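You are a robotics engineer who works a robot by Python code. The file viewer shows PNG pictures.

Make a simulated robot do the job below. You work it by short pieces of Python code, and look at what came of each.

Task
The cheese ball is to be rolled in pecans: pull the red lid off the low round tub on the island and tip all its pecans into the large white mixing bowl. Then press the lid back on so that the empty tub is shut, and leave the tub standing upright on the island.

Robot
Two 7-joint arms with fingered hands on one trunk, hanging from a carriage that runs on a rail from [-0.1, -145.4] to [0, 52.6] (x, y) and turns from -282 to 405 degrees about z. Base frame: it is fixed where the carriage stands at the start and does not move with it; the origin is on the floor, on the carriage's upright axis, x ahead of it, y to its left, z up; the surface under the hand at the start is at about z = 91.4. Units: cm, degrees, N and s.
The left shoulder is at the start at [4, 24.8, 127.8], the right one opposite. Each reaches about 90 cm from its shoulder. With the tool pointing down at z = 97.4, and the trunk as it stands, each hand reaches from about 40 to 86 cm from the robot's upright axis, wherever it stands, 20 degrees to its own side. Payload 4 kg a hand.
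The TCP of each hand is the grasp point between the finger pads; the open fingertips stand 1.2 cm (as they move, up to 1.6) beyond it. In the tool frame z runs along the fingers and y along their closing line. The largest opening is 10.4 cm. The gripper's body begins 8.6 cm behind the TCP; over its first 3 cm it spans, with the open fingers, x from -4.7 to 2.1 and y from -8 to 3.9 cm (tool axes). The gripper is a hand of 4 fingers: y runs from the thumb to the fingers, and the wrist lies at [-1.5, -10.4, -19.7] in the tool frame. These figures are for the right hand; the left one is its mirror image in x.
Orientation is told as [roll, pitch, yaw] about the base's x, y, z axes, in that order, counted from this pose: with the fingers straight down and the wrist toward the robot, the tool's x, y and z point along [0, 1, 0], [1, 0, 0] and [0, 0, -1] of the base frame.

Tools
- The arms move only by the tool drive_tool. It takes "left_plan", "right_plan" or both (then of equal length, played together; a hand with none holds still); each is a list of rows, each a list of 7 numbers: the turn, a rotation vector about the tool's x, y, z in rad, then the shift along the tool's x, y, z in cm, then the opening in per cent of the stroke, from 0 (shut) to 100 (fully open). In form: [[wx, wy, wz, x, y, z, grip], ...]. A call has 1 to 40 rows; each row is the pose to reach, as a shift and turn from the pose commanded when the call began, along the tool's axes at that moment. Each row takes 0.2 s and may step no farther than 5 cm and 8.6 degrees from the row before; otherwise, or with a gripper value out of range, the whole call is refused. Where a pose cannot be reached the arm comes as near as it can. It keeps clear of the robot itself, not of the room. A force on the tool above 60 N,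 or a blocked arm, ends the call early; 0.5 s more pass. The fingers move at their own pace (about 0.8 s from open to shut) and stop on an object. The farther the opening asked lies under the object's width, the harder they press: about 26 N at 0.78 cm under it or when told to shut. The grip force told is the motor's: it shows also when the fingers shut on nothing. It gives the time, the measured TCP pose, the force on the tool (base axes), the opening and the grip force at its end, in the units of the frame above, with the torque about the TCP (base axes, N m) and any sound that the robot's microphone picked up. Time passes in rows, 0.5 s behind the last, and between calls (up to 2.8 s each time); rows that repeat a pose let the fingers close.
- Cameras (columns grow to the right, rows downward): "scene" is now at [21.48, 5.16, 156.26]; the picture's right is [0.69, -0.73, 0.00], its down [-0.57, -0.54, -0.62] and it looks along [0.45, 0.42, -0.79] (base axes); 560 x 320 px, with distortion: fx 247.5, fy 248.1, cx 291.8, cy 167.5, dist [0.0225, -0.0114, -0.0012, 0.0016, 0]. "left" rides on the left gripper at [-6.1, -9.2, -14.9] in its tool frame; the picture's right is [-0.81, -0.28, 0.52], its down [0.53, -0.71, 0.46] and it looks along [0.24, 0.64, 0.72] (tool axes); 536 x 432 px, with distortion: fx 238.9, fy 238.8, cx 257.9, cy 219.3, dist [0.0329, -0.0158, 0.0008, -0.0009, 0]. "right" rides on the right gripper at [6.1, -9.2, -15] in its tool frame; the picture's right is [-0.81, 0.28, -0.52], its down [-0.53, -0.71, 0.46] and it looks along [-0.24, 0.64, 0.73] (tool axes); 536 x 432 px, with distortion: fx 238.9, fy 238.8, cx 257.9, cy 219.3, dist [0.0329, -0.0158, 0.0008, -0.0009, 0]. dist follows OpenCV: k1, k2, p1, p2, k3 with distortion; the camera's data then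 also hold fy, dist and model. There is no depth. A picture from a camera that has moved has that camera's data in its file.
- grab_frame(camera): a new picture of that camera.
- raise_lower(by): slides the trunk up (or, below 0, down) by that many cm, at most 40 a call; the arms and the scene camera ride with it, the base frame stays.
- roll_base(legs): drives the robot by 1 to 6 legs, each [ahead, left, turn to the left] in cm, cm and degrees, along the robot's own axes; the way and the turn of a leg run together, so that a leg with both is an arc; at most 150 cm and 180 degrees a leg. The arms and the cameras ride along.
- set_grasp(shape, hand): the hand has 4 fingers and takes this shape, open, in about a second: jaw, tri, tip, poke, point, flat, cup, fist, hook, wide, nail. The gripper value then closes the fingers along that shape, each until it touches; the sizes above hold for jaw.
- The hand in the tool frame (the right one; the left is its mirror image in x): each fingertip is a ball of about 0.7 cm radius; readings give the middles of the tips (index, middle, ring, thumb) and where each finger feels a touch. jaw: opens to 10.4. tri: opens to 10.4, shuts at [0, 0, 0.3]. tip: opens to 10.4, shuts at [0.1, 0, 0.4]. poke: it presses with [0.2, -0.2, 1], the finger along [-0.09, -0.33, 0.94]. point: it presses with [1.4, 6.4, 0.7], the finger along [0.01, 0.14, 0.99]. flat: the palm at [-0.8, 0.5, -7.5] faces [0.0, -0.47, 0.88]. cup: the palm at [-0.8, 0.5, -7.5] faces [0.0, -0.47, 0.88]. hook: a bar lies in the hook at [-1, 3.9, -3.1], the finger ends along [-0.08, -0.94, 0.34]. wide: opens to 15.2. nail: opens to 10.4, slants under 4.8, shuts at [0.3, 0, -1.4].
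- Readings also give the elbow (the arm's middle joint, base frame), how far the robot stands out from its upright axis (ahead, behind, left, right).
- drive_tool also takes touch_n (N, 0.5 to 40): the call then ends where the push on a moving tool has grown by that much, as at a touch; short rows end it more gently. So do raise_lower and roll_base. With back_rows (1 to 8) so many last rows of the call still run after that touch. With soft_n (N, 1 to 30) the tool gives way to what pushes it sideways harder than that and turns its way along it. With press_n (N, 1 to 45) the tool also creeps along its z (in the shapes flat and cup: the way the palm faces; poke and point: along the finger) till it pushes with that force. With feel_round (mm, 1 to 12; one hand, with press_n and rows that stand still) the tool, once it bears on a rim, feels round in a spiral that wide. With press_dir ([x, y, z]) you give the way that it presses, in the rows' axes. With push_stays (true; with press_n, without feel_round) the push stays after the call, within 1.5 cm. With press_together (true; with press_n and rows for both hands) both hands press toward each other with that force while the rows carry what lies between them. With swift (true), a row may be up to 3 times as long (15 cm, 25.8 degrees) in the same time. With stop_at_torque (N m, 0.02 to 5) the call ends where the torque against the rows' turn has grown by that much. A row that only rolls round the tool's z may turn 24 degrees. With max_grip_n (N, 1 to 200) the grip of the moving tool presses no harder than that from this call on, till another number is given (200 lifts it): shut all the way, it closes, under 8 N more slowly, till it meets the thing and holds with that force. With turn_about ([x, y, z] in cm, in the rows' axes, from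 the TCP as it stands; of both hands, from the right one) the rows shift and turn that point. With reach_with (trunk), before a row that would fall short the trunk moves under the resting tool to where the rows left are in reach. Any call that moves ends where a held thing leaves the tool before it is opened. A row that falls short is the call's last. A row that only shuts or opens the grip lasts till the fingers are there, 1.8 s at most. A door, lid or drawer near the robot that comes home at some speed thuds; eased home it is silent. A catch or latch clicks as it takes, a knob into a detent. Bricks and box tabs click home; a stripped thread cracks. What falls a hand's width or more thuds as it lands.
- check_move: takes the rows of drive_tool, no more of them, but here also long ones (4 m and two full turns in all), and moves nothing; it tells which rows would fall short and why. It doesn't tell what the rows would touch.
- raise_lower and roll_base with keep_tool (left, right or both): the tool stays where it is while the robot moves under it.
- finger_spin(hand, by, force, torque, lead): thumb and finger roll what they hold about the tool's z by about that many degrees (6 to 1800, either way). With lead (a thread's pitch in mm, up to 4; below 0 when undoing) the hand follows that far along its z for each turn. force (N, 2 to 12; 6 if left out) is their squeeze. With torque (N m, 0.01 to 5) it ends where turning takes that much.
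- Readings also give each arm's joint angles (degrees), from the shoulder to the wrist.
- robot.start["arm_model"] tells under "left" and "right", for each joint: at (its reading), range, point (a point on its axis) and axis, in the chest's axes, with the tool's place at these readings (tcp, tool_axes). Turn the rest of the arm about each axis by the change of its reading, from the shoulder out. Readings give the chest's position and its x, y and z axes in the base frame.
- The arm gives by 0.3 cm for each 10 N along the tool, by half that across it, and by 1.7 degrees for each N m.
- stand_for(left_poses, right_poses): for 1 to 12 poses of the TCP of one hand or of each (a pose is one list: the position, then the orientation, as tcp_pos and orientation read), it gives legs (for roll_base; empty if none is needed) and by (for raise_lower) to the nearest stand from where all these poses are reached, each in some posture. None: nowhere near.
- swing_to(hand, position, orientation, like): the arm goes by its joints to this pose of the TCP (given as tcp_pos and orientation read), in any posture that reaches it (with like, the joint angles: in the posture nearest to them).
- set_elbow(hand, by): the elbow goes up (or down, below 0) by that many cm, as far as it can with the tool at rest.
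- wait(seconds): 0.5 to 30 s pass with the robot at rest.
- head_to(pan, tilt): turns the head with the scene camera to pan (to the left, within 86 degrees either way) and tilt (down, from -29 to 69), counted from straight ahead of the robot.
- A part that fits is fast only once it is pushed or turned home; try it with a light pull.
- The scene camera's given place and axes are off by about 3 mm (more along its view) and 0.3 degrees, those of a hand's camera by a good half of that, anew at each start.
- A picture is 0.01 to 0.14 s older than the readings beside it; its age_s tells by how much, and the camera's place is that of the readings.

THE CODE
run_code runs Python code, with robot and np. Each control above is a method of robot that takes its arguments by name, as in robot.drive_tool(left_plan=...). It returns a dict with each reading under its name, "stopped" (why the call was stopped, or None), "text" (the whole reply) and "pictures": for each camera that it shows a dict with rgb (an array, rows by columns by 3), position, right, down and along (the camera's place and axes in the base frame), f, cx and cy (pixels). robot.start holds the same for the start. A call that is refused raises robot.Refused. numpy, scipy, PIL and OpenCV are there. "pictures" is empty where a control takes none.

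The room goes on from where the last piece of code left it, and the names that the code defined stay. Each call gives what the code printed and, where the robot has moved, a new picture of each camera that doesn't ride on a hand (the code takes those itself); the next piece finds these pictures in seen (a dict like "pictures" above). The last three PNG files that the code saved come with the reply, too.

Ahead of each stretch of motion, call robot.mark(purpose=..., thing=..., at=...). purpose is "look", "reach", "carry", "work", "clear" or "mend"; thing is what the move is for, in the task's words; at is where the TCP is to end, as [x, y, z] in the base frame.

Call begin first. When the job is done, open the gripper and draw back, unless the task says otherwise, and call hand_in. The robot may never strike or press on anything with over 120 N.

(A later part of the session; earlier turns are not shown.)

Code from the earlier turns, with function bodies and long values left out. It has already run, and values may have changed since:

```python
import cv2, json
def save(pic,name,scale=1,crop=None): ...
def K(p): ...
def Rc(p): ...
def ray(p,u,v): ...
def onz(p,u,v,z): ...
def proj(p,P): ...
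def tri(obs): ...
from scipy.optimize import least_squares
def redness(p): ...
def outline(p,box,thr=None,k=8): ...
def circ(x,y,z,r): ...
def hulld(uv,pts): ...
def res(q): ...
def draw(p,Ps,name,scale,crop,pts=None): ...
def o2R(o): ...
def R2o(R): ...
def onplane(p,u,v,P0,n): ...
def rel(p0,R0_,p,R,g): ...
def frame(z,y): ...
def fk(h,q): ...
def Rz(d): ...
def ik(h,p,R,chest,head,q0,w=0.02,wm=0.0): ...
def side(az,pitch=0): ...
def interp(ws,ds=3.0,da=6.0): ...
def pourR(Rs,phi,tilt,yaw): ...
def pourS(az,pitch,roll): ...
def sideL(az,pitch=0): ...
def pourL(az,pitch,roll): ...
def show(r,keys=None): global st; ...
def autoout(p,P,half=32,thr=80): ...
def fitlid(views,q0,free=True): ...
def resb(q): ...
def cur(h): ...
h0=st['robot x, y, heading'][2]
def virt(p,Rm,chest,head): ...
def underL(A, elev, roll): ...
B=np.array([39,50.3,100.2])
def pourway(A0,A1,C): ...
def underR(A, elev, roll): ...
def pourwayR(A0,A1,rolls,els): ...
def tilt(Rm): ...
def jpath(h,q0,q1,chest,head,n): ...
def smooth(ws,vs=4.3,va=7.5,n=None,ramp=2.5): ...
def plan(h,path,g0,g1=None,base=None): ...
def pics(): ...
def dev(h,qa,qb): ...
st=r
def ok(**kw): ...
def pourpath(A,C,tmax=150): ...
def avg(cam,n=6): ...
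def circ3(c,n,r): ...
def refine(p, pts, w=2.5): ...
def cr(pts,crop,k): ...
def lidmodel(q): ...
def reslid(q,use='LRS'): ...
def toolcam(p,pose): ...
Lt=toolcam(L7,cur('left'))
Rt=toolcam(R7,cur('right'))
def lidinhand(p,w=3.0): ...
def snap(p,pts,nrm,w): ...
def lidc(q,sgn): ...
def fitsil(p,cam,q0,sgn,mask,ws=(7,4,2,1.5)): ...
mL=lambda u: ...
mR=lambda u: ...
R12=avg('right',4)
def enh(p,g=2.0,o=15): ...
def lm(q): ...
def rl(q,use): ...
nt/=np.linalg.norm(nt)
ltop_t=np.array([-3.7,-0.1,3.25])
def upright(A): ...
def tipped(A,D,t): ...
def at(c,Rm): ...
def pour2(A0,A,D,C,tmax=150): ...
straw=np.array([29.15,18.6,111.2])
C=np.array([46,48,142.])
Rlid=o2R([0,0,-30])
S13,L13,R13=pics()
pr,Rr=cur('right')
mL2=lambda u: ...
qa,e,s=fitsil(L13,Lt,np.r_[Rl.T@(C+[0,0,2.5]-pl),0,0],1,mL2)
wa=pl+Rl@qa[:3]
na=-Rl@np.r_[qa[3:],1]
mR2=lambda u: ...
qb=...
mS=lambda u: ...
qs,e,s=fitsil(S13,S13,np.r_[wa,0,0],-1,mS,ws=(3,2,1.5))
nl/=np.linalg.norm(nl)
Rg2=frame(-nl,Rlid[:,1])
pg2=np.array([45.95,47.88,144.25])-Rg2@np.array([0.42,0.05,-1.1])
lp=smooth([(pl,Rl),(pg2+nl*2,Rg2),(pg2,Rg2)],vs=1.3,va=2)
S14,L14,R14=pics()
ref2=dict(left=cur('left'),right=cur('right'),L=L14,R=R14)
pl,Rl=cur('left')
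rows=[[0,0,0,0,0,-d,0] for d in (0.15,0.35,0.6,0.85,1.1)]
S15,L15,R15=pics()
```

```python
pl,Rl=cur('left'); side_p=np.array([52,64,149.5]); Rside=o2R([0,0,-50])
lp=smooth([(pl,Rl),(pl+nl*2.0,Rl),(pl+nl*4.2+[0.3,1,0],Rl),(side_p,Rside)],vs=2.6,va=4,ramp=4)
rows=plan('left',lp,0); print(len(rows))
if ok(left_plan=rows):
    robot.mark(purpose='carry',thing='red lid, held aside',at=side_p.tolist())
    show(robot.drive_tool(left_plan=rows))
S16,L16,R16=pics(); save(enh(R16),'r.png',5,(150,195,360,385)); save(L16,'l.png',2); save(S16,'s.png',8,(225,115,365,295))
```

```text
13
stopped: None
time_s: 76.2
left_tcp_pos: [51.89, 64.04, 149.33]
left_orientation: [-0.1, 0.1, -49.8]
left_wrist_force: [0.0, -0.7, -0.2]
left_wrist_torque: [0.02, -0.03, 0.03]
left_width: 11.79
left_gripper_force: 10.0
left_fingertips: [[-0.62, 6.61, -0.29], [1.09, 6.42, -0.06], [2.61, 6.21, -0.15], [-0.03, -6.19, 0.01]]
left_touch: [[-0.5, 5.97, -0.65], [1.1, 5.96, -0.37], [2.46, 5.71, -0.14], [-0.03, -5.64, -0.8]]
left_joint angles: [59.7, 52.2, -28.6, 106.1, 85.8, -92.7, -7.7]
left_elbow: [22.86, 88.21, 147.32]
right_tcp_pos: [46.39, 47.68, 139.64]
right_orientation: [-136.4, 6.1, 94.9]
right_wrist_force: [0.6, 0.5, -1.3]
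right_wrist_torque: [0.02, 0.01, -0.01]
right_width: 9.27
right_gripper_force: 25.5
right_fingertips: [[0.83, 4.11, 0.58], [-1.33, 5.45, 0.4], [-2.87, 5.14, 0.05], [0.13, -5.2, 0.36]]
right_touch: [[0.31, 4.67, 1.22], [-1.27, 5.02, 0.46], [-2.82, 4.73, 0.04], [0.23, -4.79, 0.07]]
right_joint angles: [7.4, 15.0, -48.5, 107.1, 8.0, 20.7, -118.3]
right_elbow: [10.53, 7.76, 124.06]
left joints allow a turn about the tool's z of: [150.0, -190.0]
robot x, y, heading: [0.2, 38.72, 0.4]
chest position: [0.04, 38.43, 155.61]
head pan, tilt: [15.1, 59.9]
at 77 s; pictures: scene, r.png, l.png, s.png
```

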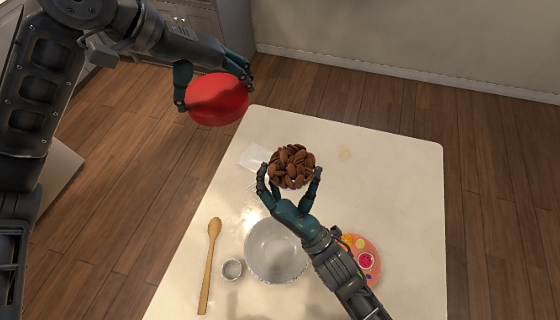

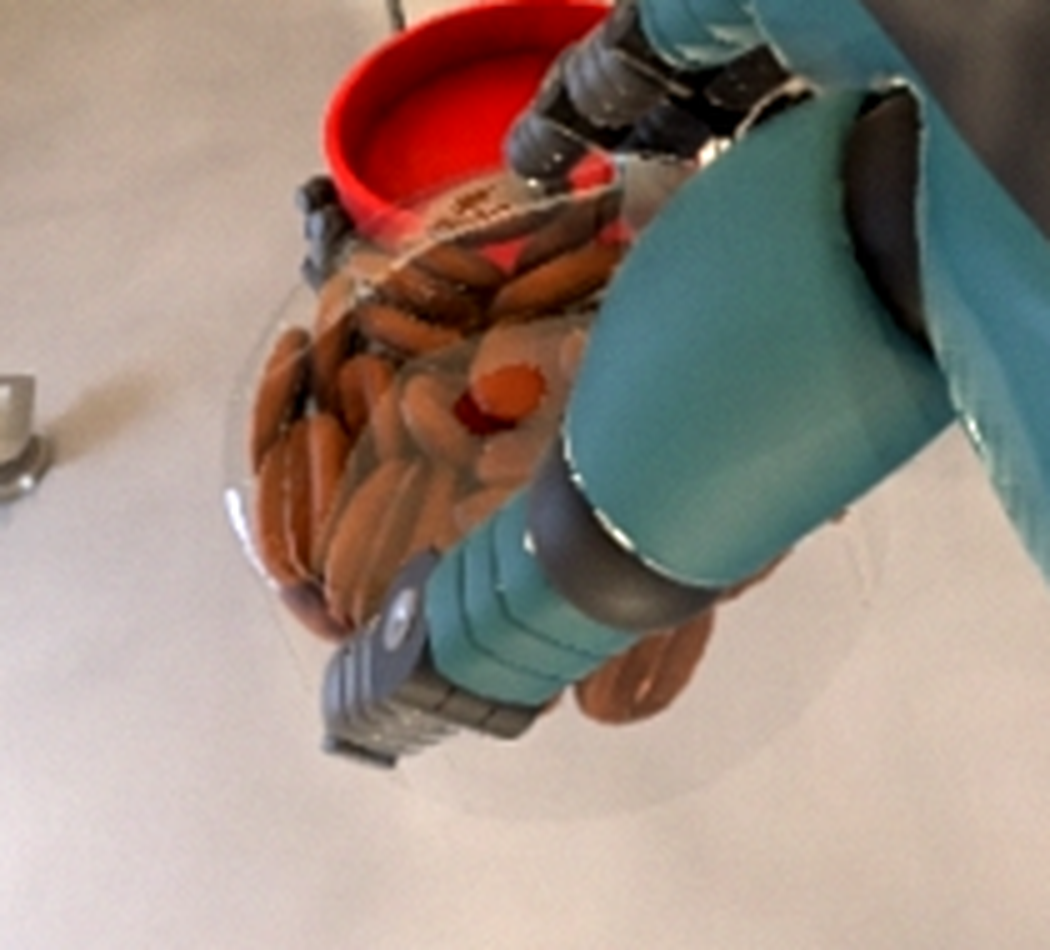

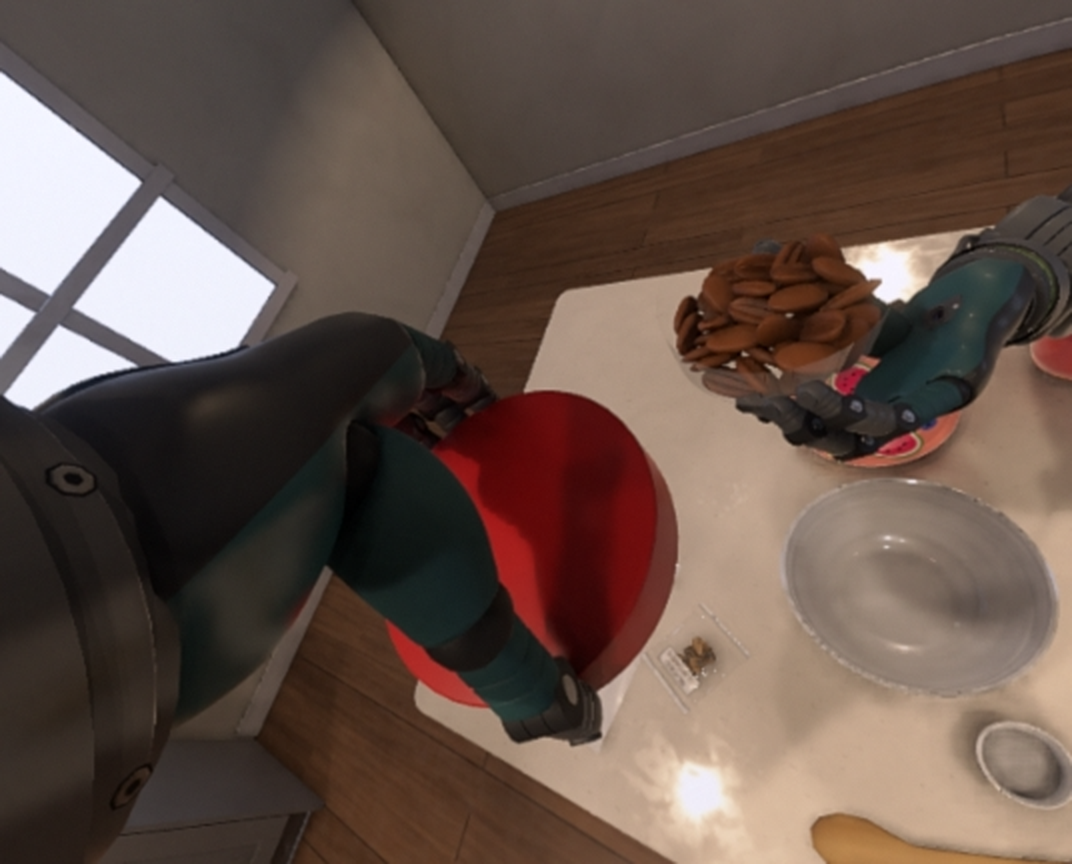

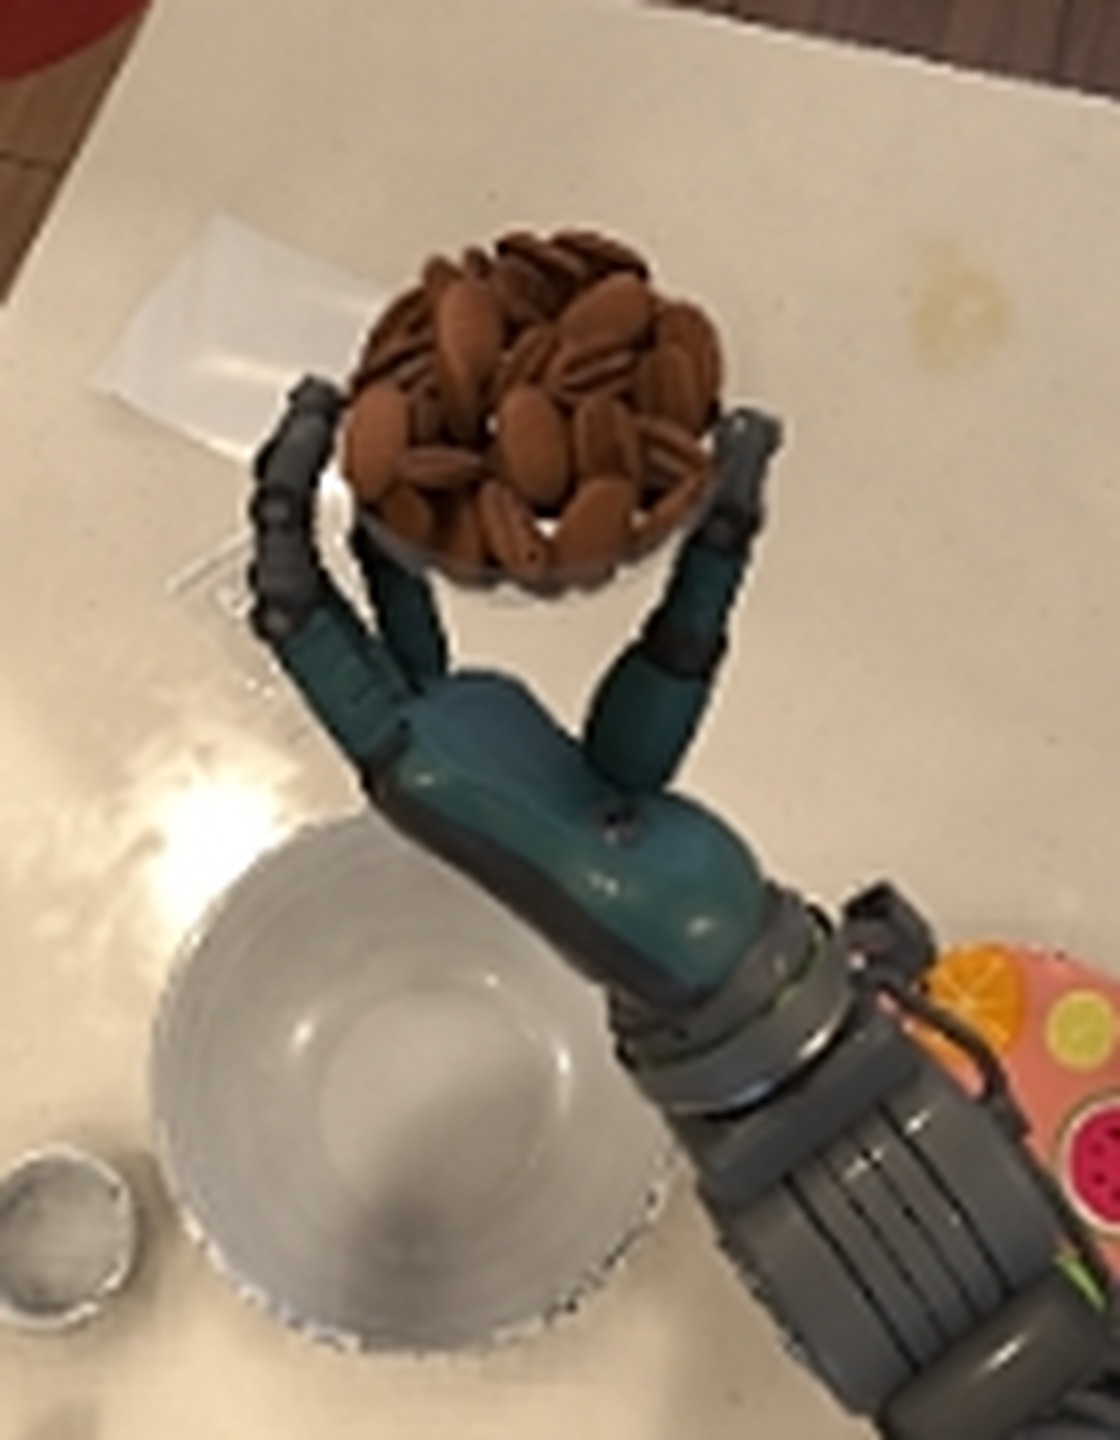

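```python
pr,Rr=cur('right'); qR=np.array(st['right_joint angles']); c0=np.array(st['chest position'])
hand=np.array([[x,y,z] for x in (-4.7,-1.2,2.3) for y,z in ((3.9,-8.6),(4.5,-7),(2,-11.6),(-3,-13),(-8,-8.6),(-8,-11.6))]+[[x,y,z] for x in (-3.6,1.4) for y,z in ((6.3,0.5),(6.3,-1.5),(5.6,-4))]+[[0,-6.4,0],[0,-5.5,-4.5]],float)
camp=np.array([6.1,-9.2,-15]); wr=np.array([-1.5,-10.4,-19.7])
def rimd(P):
    P=np.atleast_2d(P); rr=np.linalg.norm(P[:,:2]-B[:2],axis=1); return np.hypot(rr-11,np.maximum(P[:,2]-100.3,0))
def segd(P,a,b):
    a=np.array(a);b=np.array(b);t=np.clip((P-a)@(b-a)/((b-a)@(b-a)),0,1);return np.linalg.norm(P-a-t*(b-a))
A,D=50,42; e=np.array([np.cos(np.radians(D)),np.sin(np.radians(D)),0])
keys=((25,112,4.5),(45,108,5.3),(62,106.8,5.3),(90,106.5,4),(120,106.3,2),(145,106,0.5))
W=[at(np.array([B[0],B[1],z])-e*back,tipped(A,D,t)) for t,z,back in keys]
down=smooth([(pr,Rr),at([39.5,48,124],tipped(52,44,10)),W[0]],vs=3.2,va=5,ramp=4)
pour=smooth(W,va=4.6,vs=2)
print(len(down),len(pour))
q=qR.copy()
for i,(p,Rm) in enumerate(down+pour):
    q,er,pts=ik('right',p,Rm,c0,h0,q,wm=0.05)
    if i%4==1 or i==len(down+pour)-1:
        w=p+Rm@wr;c=p+Rm@camp; fa=[w+(pts[3]-w)*s for s in np.linspace(0,1,12)]
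        print(i,q.round(),'rim: hand %.1f cam %.1f wrist %.1f'%(rimd(hand@Rm.T+p).min(),rimd(c)[0],rimd(w)[0]),'| straw: cam %.1f arm %.1f'%(segd(c,[24,16.5,100],straw),min(segd(x,[24,16.5,100],straw) for x in fa)),'glass arm %.1f'%min(segd(x,[23,17,92],[23,17,104]) for x in fa),'camz %.0f'%c[2])
print(robot.check_move(right_plan=[rel(pr,Rr,p,Rm,0) for p,Rm in down[1::2]+pour])['text'].split('\n')[0])
```

```text
14 29
1 [   6.   15.  -49.  106.    6.   22. -118.] rim: hand 27.6 cam 24.2 wrist 26.8 | straw: cam 24.9 arm 16.3 glass arm 21.5 camz 124
5 [  -3.   14.  -49.   98.    2.   30. -121.] rim: hand 17.7 cam 15.1 wrist 19.4 | straw: cam 18.5 arm 14.2 glass arm 17.9 camz 115
9 [ -11.   13.  -48.   89.   -0.   32. -124.] rim: hand 7.0 cam 10.0 wrist 16.8 | straw: cam 15.8 arm 15.4 glass arm 15.3 camz 106
13 [ -15.   13.  -47.   85.   -2.   30. -124.] rim: hand 2.6 cam 11.5 wrist 17.8 | straw: cam 15.1 arm 16.4 glass arm 15.0 camz 102
17 [ -18.   15.  -46.   92.   -4.   15. -122.] rim: hand 1.2 cam 14.0 wrist 19.8 | straw: cam 13.5 arm 16.8 glass arm 15.8 camz 103
21 [ -18.   17.  -47.  103.   -5.  -12. -116.] rim: hand 1.2 cam 16.4 wrist 22.0 | straw: cam 12.7 arm 17.7 glass arm 18.4 camz 107
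25 [ -11.   17.  -52.  109.   -1.  -41. -113.] rim: hand 1.8 cam 18.4 wrist 24.0 | straw: cam 13.3 arm 19.0 glass arm 21.5 camz 113
29 [  -1.   12.  -54.  109.    6.  -69. -110.] rim: hand 2.5 cam 20.5 wrist 26.2 | straw: cam 16.7 arm 19.7 glass arm 22.8 camz 118
33 [  12.    3.  -56.   99.   15.  -90. -107.] rim: hand 3.5 cam 22.8 wrist 28.6 | straw: cam 22.2 arm 18.7 glass arm 22.3 camz 123
37 [  26.   -5.  -59.   81.   29. -103. -102.] rim: hand 4.9 cam 25.2 wrist 31.0 | straw: cam 28.3 arm 18.6 glass arm 23.8 camz 125
41 [  40.  -15.  -66.   55.   45. -106. -101.] rim: hand 6.2 cam 26.5 wrist 28.8 | straw: cam 33.8 arm 23.2 glass arm 30.2 camz 126
42 [  42.  -15.  -68.   54.   48. -106. -100.] rim: hand 6.2 cam 26.5 wrist 28.6 | straw: cam 34.1 arm 23.8 glass arm 31.0 camz 126
every row is in reach
at 79 s; pictures: scene
```

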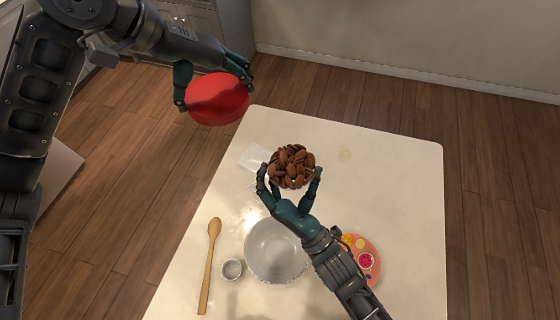

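```python
keys=((25,113.3,4.3),(45,109.7,5.0),(62,108.4,5.0),(90,107.6,3.8),(120,106.6,2),(145,106.2,0.5))
W=[at(np.array([B[0],B[1],z])-e*back,tipped(A,D,t)) for t,z,back in keys]
down=smooth([(pr,Rr),at([39.5,48,125],tipped(52,44,10)),W[0]],vs=3.2,va=5,ramp=4)
rows=plan('right',down,0)
if ok(right_plan=rows):
    robot.mark(purpose='carry',thing='open tub, down to the mixing bowl',at=W[0][0].tolist())
    show(robot.drive_tool(right_plan=rows))
S17,L17,R17=pics(); save(R17,'r.png',2); save(L17,'l.png',5,(370,210,536,380)); save(S17,'s.png',7,(215,190,395,320))
```

```text
stopped: None
time_s: 85.6
left_tcp_pos: [51.88, 64.03, 149.31]
left_orientation: [-0.1, 0.1, -49.7]
left_wrist_force: [0.2, -0.4, 0.0]
left_wrist_torque: [-0.01, -0.01, 0.01]
left_width: 11.71
left_gripper_force: 10.1
left_fingertips: [[-0.56, 6.51, -0.2], [1.14, 6.42, 0.01], [2.82, 6.07, -0.05], [-0.03, -6.19, 0.01]]
left_touch: [[-0.49, 6.04, -0.71], [1.06, 5.82, -0.19], [2.53, 5.6, -0.11], [0.02, -5.62, -0.8]]
left_joint angles: [59.6, 52.3, -28.6, 106.3, 85.7, -92.5, -7.7]
left_elbow: [22.86, 88.21, 147.32]
right_tcp_pos: [35.69, 46.5, 111.08]
right_orientation: [-116.7, 22.2, 95.0]
right_wrist_force: [-1.5, -0.1, -1.1]
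right_wrist_torque: [-0.01, 0.03, -0.01]
right_width: 9.27
right_gripper_force: 26.2
right_fingertips: [[0.83, 4.11, 0.58], [-1.33, 5.45, 0.4], [-2.87, 5.14, 0.05], [0.13, -5.2, 0.36]]
right_touch: [[0.29, 4.57, 1.15], [-1.21, 4.97, 0.36], [-2.76, 4.71, 0.12], [0.17, -4.84, 0.03]]
right_joint angles: [-12.7, 14.9, -49.8, 87.6, 5.9, 28.2, -129.5]
right_elbow: [-0.53, 7.79, 124.03]
right joints allow a turn about the tool's z of: [80.0, -40.0]
robot x, y, heading: [0.2, 38.72, 0.4]
chest position: [0.09, 38.58, 155.76]
head pan, tilt: [15.1, 59.9]
at 86 s; pictures: scene, r.png, l.png, s.png
```

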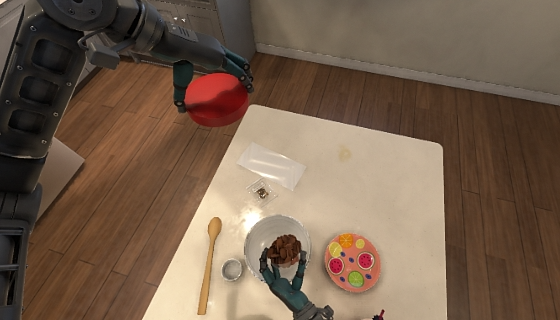

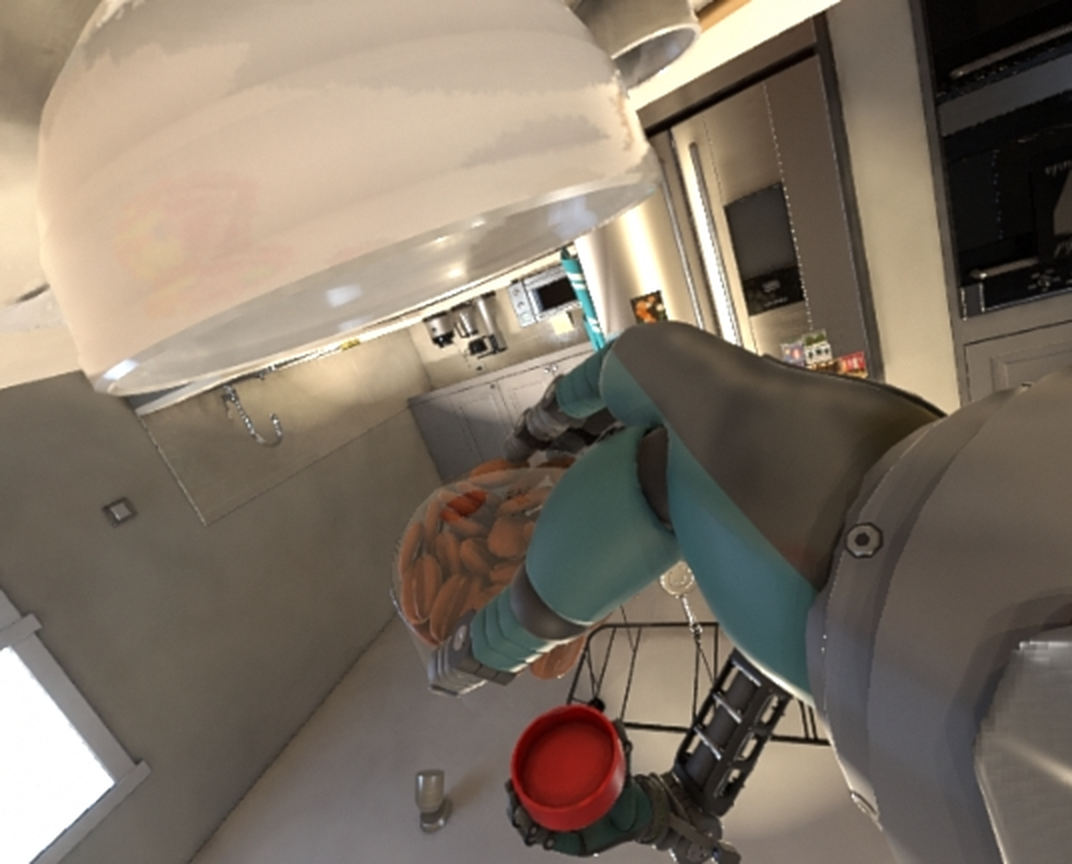

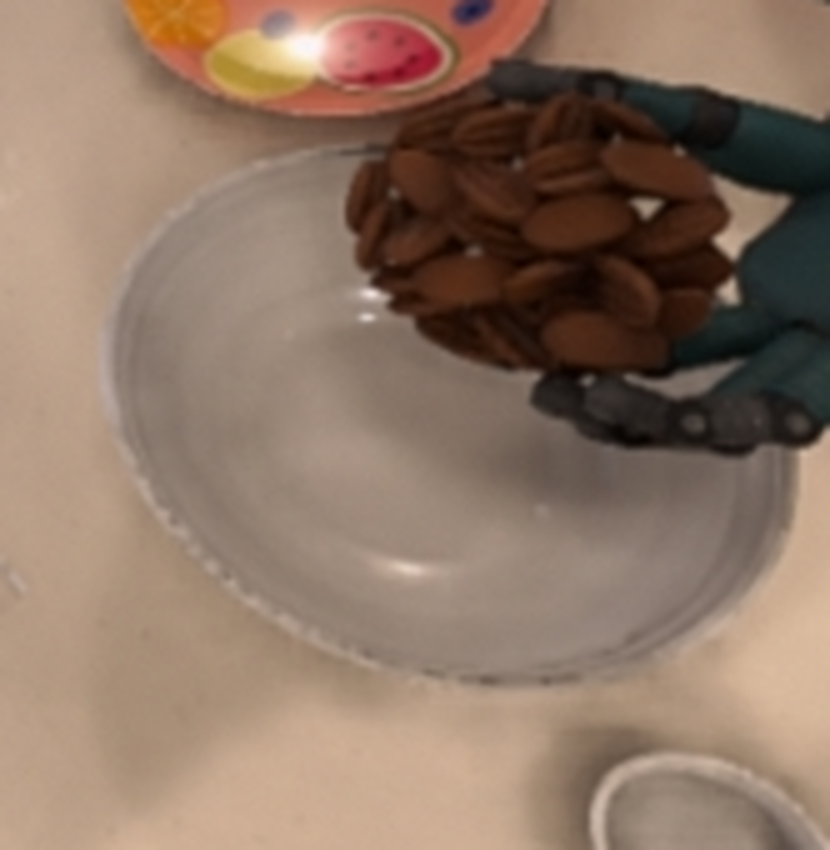

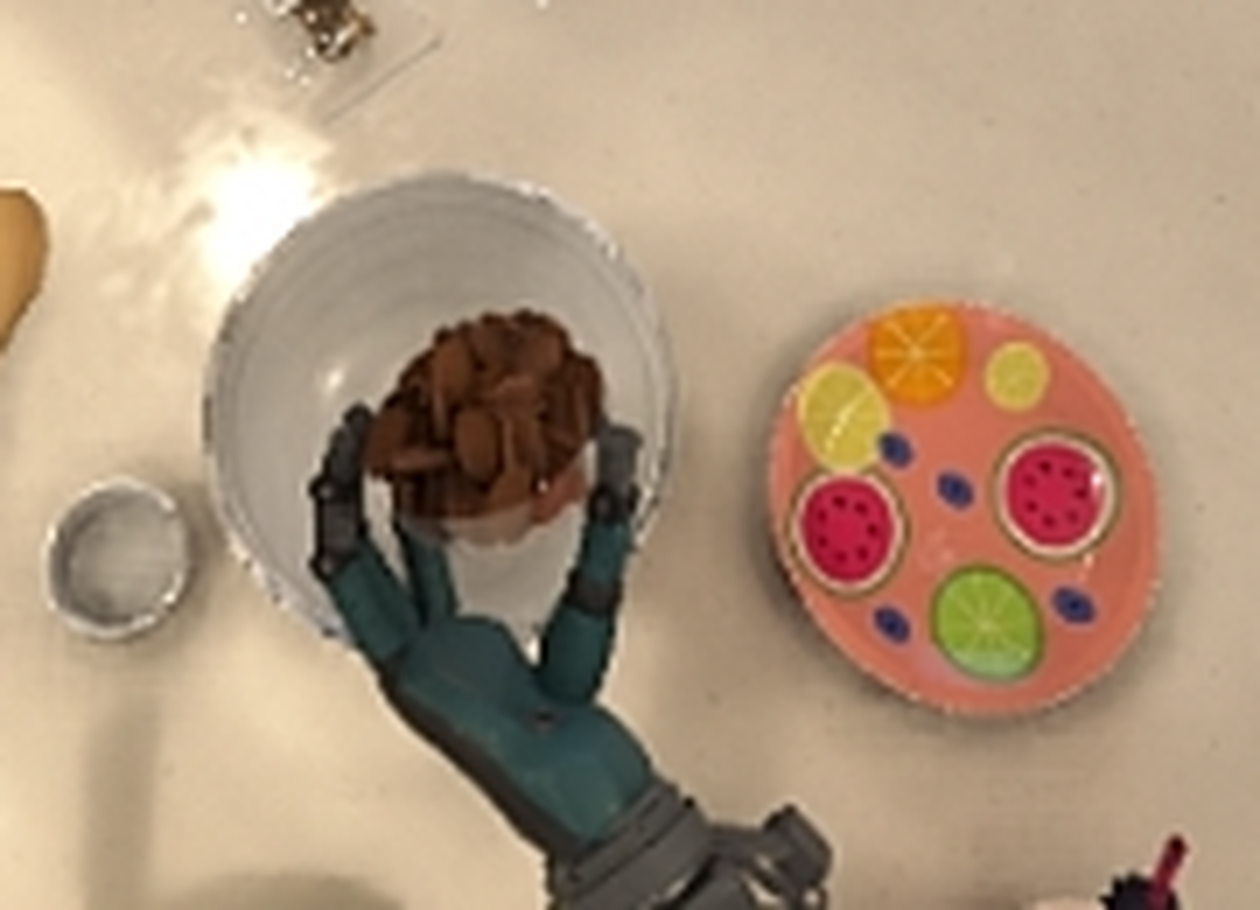

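```python
pour=smooth([cur('right')]+W[1:],va=4.3,vs=2)
rows=plan('right',pour,0); print(len(rows))
if ok(right_plan=rows):
    robot.mark(purpose='work',thing='pecans, tipped into the mixing bowl',at=W[-1][0].tolist())
    show(robot.drive_tool(right_plan=rows))
S18,L18,R18=pics(); save(R18,'r.png',2); save(L18,'l.png',4,(336,180,536,400)); save(S18,'s.png',6,(195,170,395,320))
```

```text
31
stopped: None
time_s: 95.5
left_tcp_pos: [51.9, 64.02, 149.3]
left_orientation: [-0.1, 0.1, -49.7]
left_wrist_force: [-0.6, -0.6, 0.0]
left_wrist_torque: [0.03, 0.02, -0.01]
left_width: 11.65
left_gripper_force: 9.4
left_fingertips: [[-0.62, 6.64, -0.12], [1.14, 6.42, 0.01], [2.81, 6.19, -0.01], [-0.1, -6.08, 0.01]]
left_touch: [[-0.54, 6.04, -0.77], [1.1, 6.01, -0.22], [2.61, 5.71, -0.03], [-0.04, -5.65, -0.77]]
left_joint angles: [59.3, 52.4, -28.6, 106.4, 85.7, -92.4, -7.7]
left_elbow: [23.1, 88.11, 147.46]
right_tcp_pos: [37.84, 48.34, 108.16]
right_orientation: [16.7, 17.1, 171.3]
right_wrist_force: [0.1, 0.3, -0.4]
right_wrist_torque: [0.0, 0.03, 0.0]
right_width: 9.27
right_gripper_force: 26.1
right_fingertips: [[0.7, 4.19, 0.6], [-1.33, 5.45, 0.4], [-2.87, 5.14, 0.05], [0.13, -5.2, 0.36]]
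right_touch: [[0.34, 4.57, 1.23], [-1.16, 4.96, 0.43], [-2.7, 4.75, 0.12], [0.17, -4.76, 0.14]]
right_joint angles: [45.3, -13.4, -73.2, 54.8, 55.6, -103.3, -97.8]
right_elbow: [26.8, 24.3, 134.43]
right joints allow a turn about the tool's z of: [160.0, -10.0]
robot x, y, heading: [0.2, 38.72, 0.4]
chest position: [0.02, 38.5, 155.91]
head pan, tilt: [15.1, 59.9]
at 95 s; pictures: scene, r.png, l.png, s.png
```

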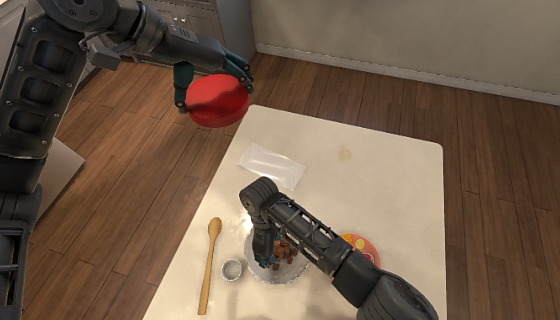

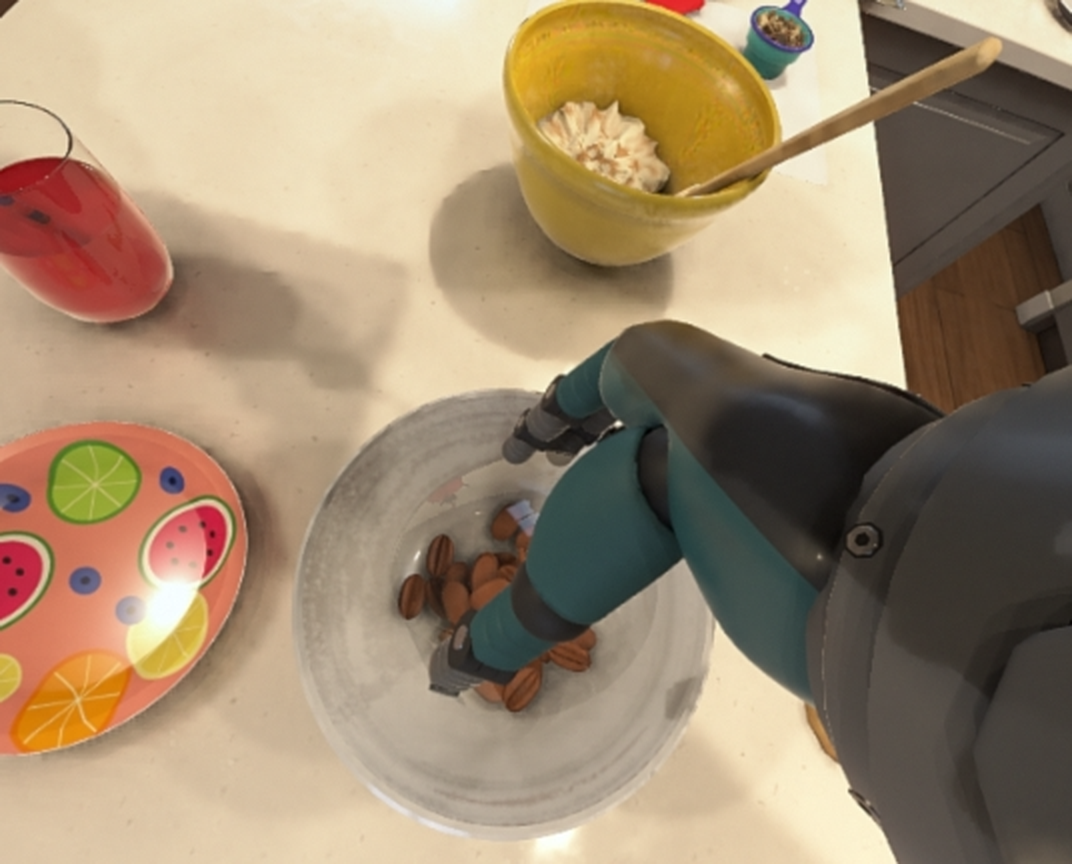

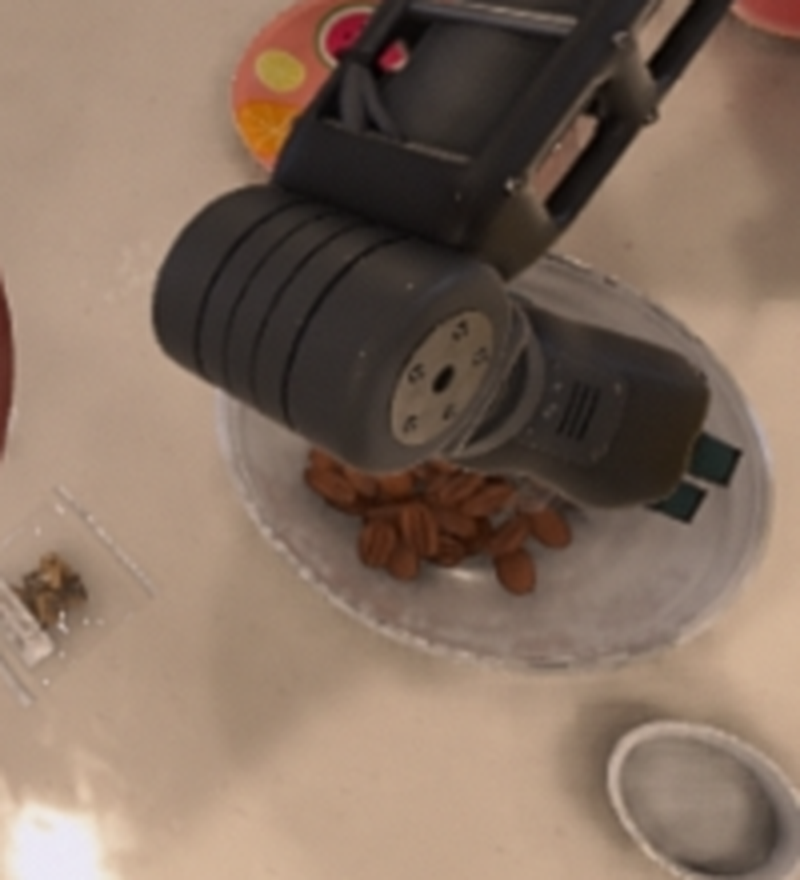

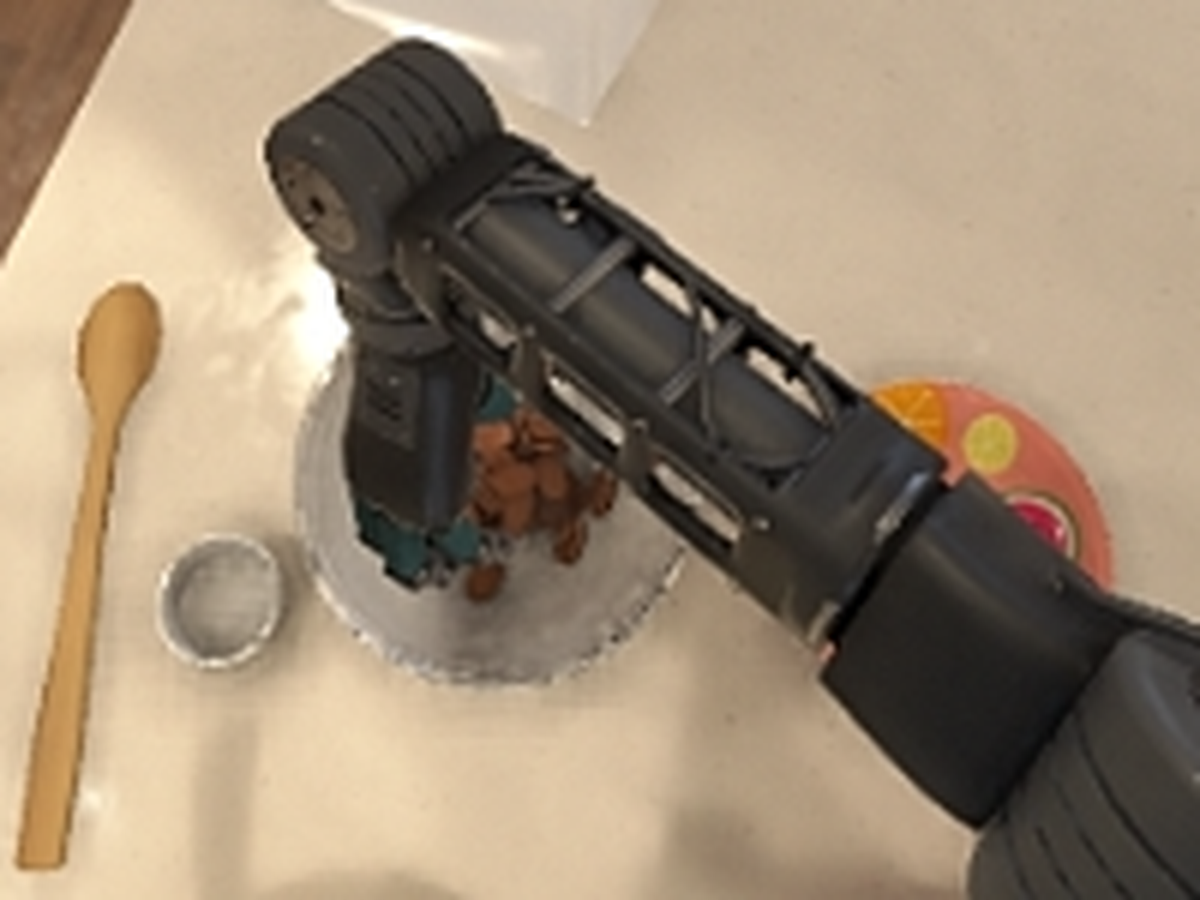

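```python
prf,Rrf=ref2['right']
back=smooth([cur('right'),at([38,49.3,112],tipped(A,D,112)),at([38,48.5,121],tipped(A,D,70)),at([42,48,133],tipped(52,44,28)),(prf,Rrf)],vs=3.5,va=6.5,ramp=3)
rows=plan('right',back,0); print(len(rows))
if ok(right_plan=rows):
    robot.mark(purpose='carry',thing='empty tub, up to the lid',at=prf.tolist())
    show(robot.drive_tool(right_plan=rows))
S19=avg('scene',8);L19=avg('left',8);R19=avg('right',8)
def hp_(p,g=10,s=6):
    a=p['rgb'].astype(np.float32); m=cv2.medianBlur(p['rgb'],21).astype(np.float32); d=dict(p); d['rgb']=np.clip(128+(a-m)*g,0,255).astype(np.uint8); return d
save(hp_(R19,12),'r.png',6,(175,195,345,375)); save(L19,'l.png',7,(320,90,470,240)); save(S19,'s.png',7,(215,125,365,295))
```

```text
26
stopped: None
time_s: 101.0
left_tcp_pos: [51.89, 64.03, 149.32]
left_orientation: [-0.1, 0.1, -49.7]
left_wrist_force: [1.1, 0.1, -1.6]
left_wrist_torque: [0.0, 0.0, -0.02]
left_width: 11.57
left_gripper_force: 10.5
left_fingertips: [[-0.6, 6.53, -0.1], [1.13, 6.43, 0.03], [2.71, 6.08, -0.02], [0.01, -6.22, 0.03]]
left_touch: [[-0.43, 6.0, -0.57], [1.1, 5.95, -0.17], [2.6, 5.59, -0.1], [0.02, -5.66, -0.84]]
left_joint angles: [59.5, 52.3, -28.6, 106.3, 85.7, -92.5, -7.7]
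left_elbow: [23.1, 88.19, 147.46]
right_tcp_pos: [46.63, 47.65, 139.72]
right_orientation: [-136.2, 5.9, 95.0]
right_wrist_force: [0.5, 0.7, 0.0]
right_wrist_torque: [0.01, 0.02, 0.03]
right_width: 9.18
right_gripper_force: 26.2
right_fingertips: [[0.69, 3.58, 0.56], [-1.25, 5.51, 0.48], [-2.85, 5.31, -0.05], [0.21, -5.01, 0.41]]
right_touch: [[0.3, 4.01, 1.33], [-1.21, 5.18, 0.38], [-2.72, 4.92, 0.19], [0.14, -4.59, 0.22]]
right_joint angles: [29.9, 26.9, -73.1, 107.0, -117.2, -34.3, 21.8]
right_elbow: [20.03, 1.84, 129.91]
right joints allow a turn about the tool's z of: [140.0, -20.0]
robot x, y, heading: [0.2, 38.72, 0.4]
chest position: [0.11, 38.49, 155.82]
head pan, tilt: [15.1, 59.9]
at 101 s; pictures: scene, r.png, l.png, s.png
```

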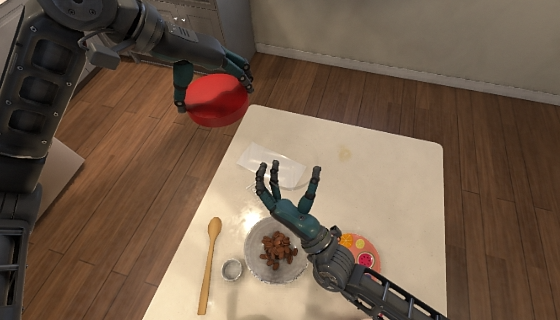

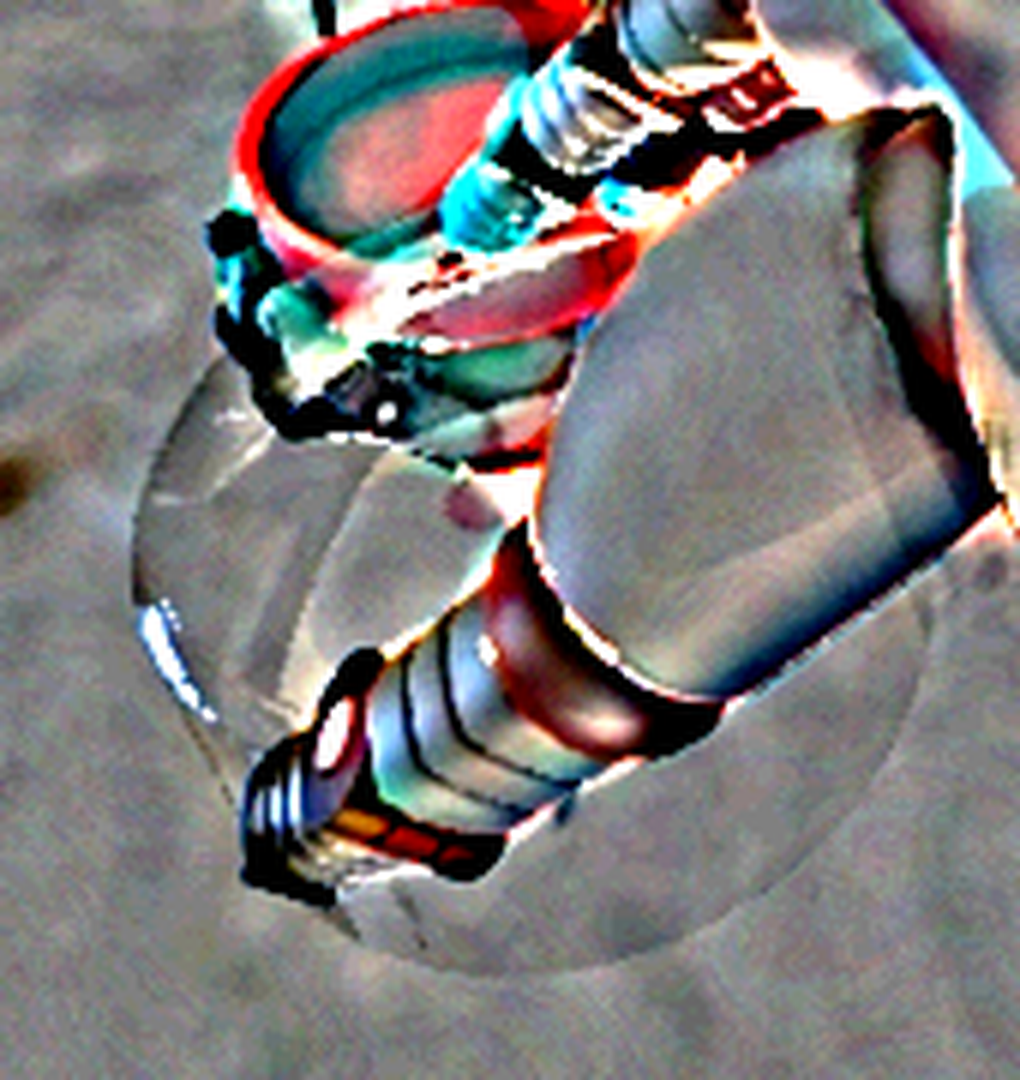

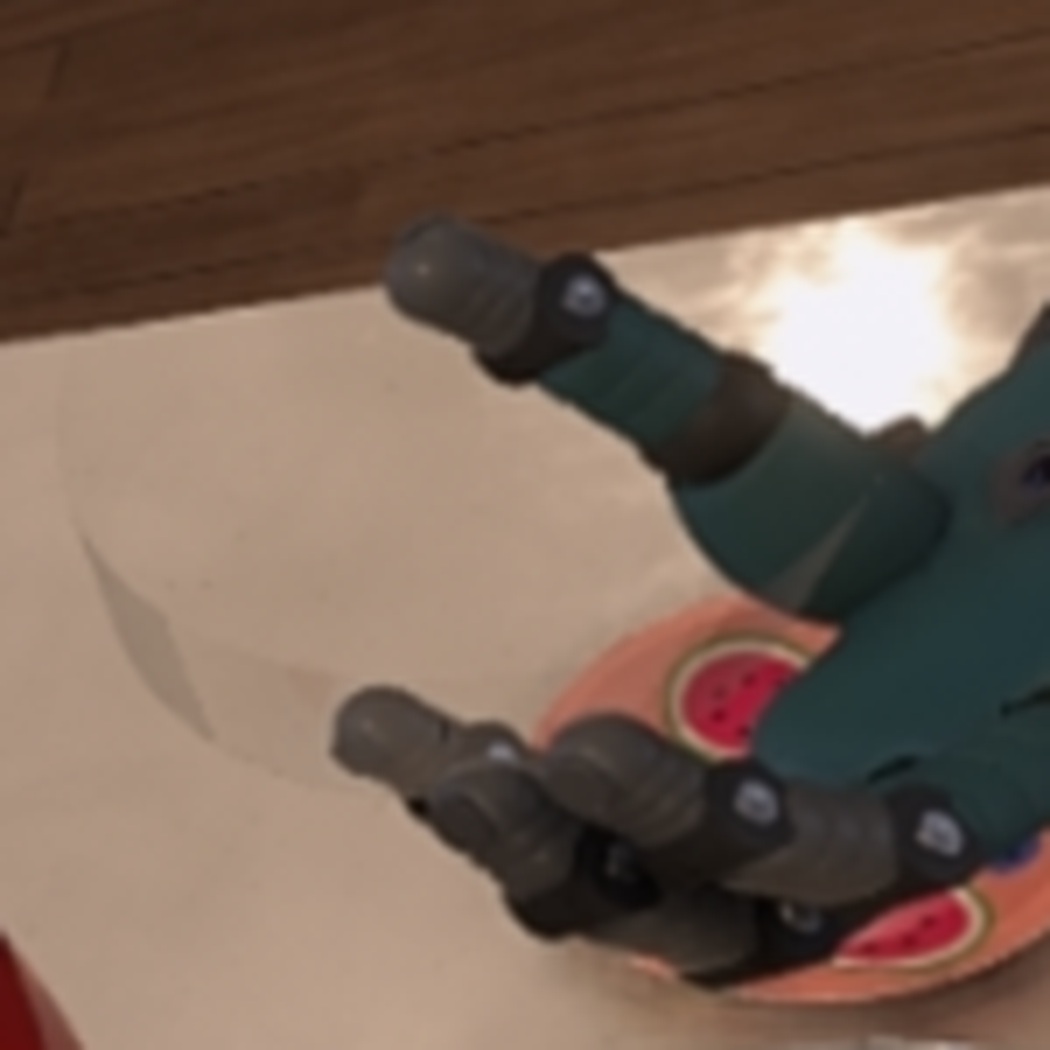

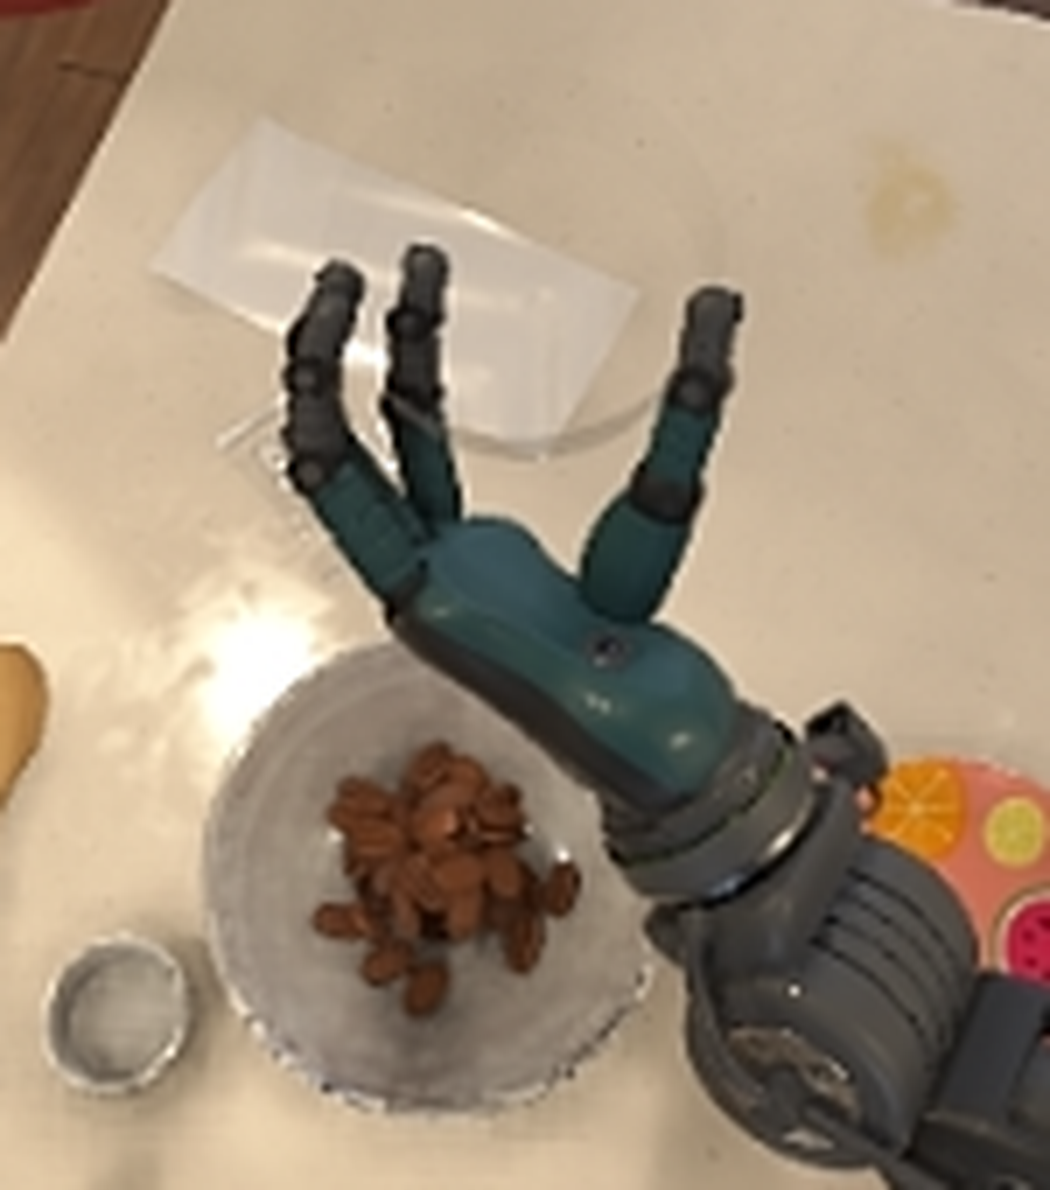

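```python
save(hp_(R16,10),'r.png',6,(175,195,345,375)); save(hp_(L19,14),'l.png',7,(320,90,470,240)); save(hp_(S19,12),'s.png',12,(250,125,335,205))
o19=cr([(215,368),(180,410),(150,470),(133,535),(136,590),(165,690),(200,750),(235,812),(345,927),(420,957),(500,974),(580,973),(660,951),(750,904),(830,837),(890,757),(926,670),(933,610)],np.array((175,195)),6)
o16=cr([(300,285),(255,345),(230,410),(222,470),(255,592),(295,670),(310,700),(420,793),(500,817),(580,820),(660,800),(740,750),(810,680),(865,600),(888,520)],np.array((150,195)),5)
def tubm(q,r0=4.85,r1=5.3,H=4.1):
    n=np.array([q[3],q[4],1.]);n/=np.linalg.norm(n); return circ3(q[:3],n,r1),circ3(q[:3]-n*H,n,r0),n
for r0,r1,H in ((4.85,5.3,4.1),(5.0,5.0,4.1),(5.0,5.3,4.1),(5.0,5.2,4.4)):
  for nm,o in (('16',o16),('19',o19)):
    f=least_squares(lambda q:hulld(proj(Rt,np.r_[tubm(q,r0,r1,H)[:2]]),o),[-3.3,-.3,2.8,-1,-.15]); print(r0,r1,H,nm,f.x[:3],tubm(f.x)[2],f.fun.std().round(2))
```

```text
4.85 5.3 4.1 16 [-3.4  -0.41  3.26] [-0.79 -0.18  0.59] 0.84
4.85 5.3 4.1 19 [-3.59 -0.09  2.87] [-0.85 -0.07  0.53] 0.8
5.0 5.0 4.1 16 [-3.44 -0.85  2.96] [-0.77 -0.25  0.59] 1.32
5.0 5.0 4.1 19 [-3.69 -0.57  2.72] [-0.81 -0.18  0.55] 0.83
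5.0 5.3 4.1 16 [-3.54 -0.37  3.47] [-0.78 -0.19  0.6 ] 0.91
5.0 5.3 4.1 19 [-3.76 -0.15  3.18] [-0.82 -0.15  0.56] 0.73
5.0 5.2 4.4 16 [-3.71 -0.56  3.51] [-0.78 -0.25  0.57] 1.19
5.0 5.2 4.4 19 [-3.96 -0.31  3.22] [-0.83 -0.19  0.53] 0.95
at 101 s; pictures: r.png, l.png, s.png
```

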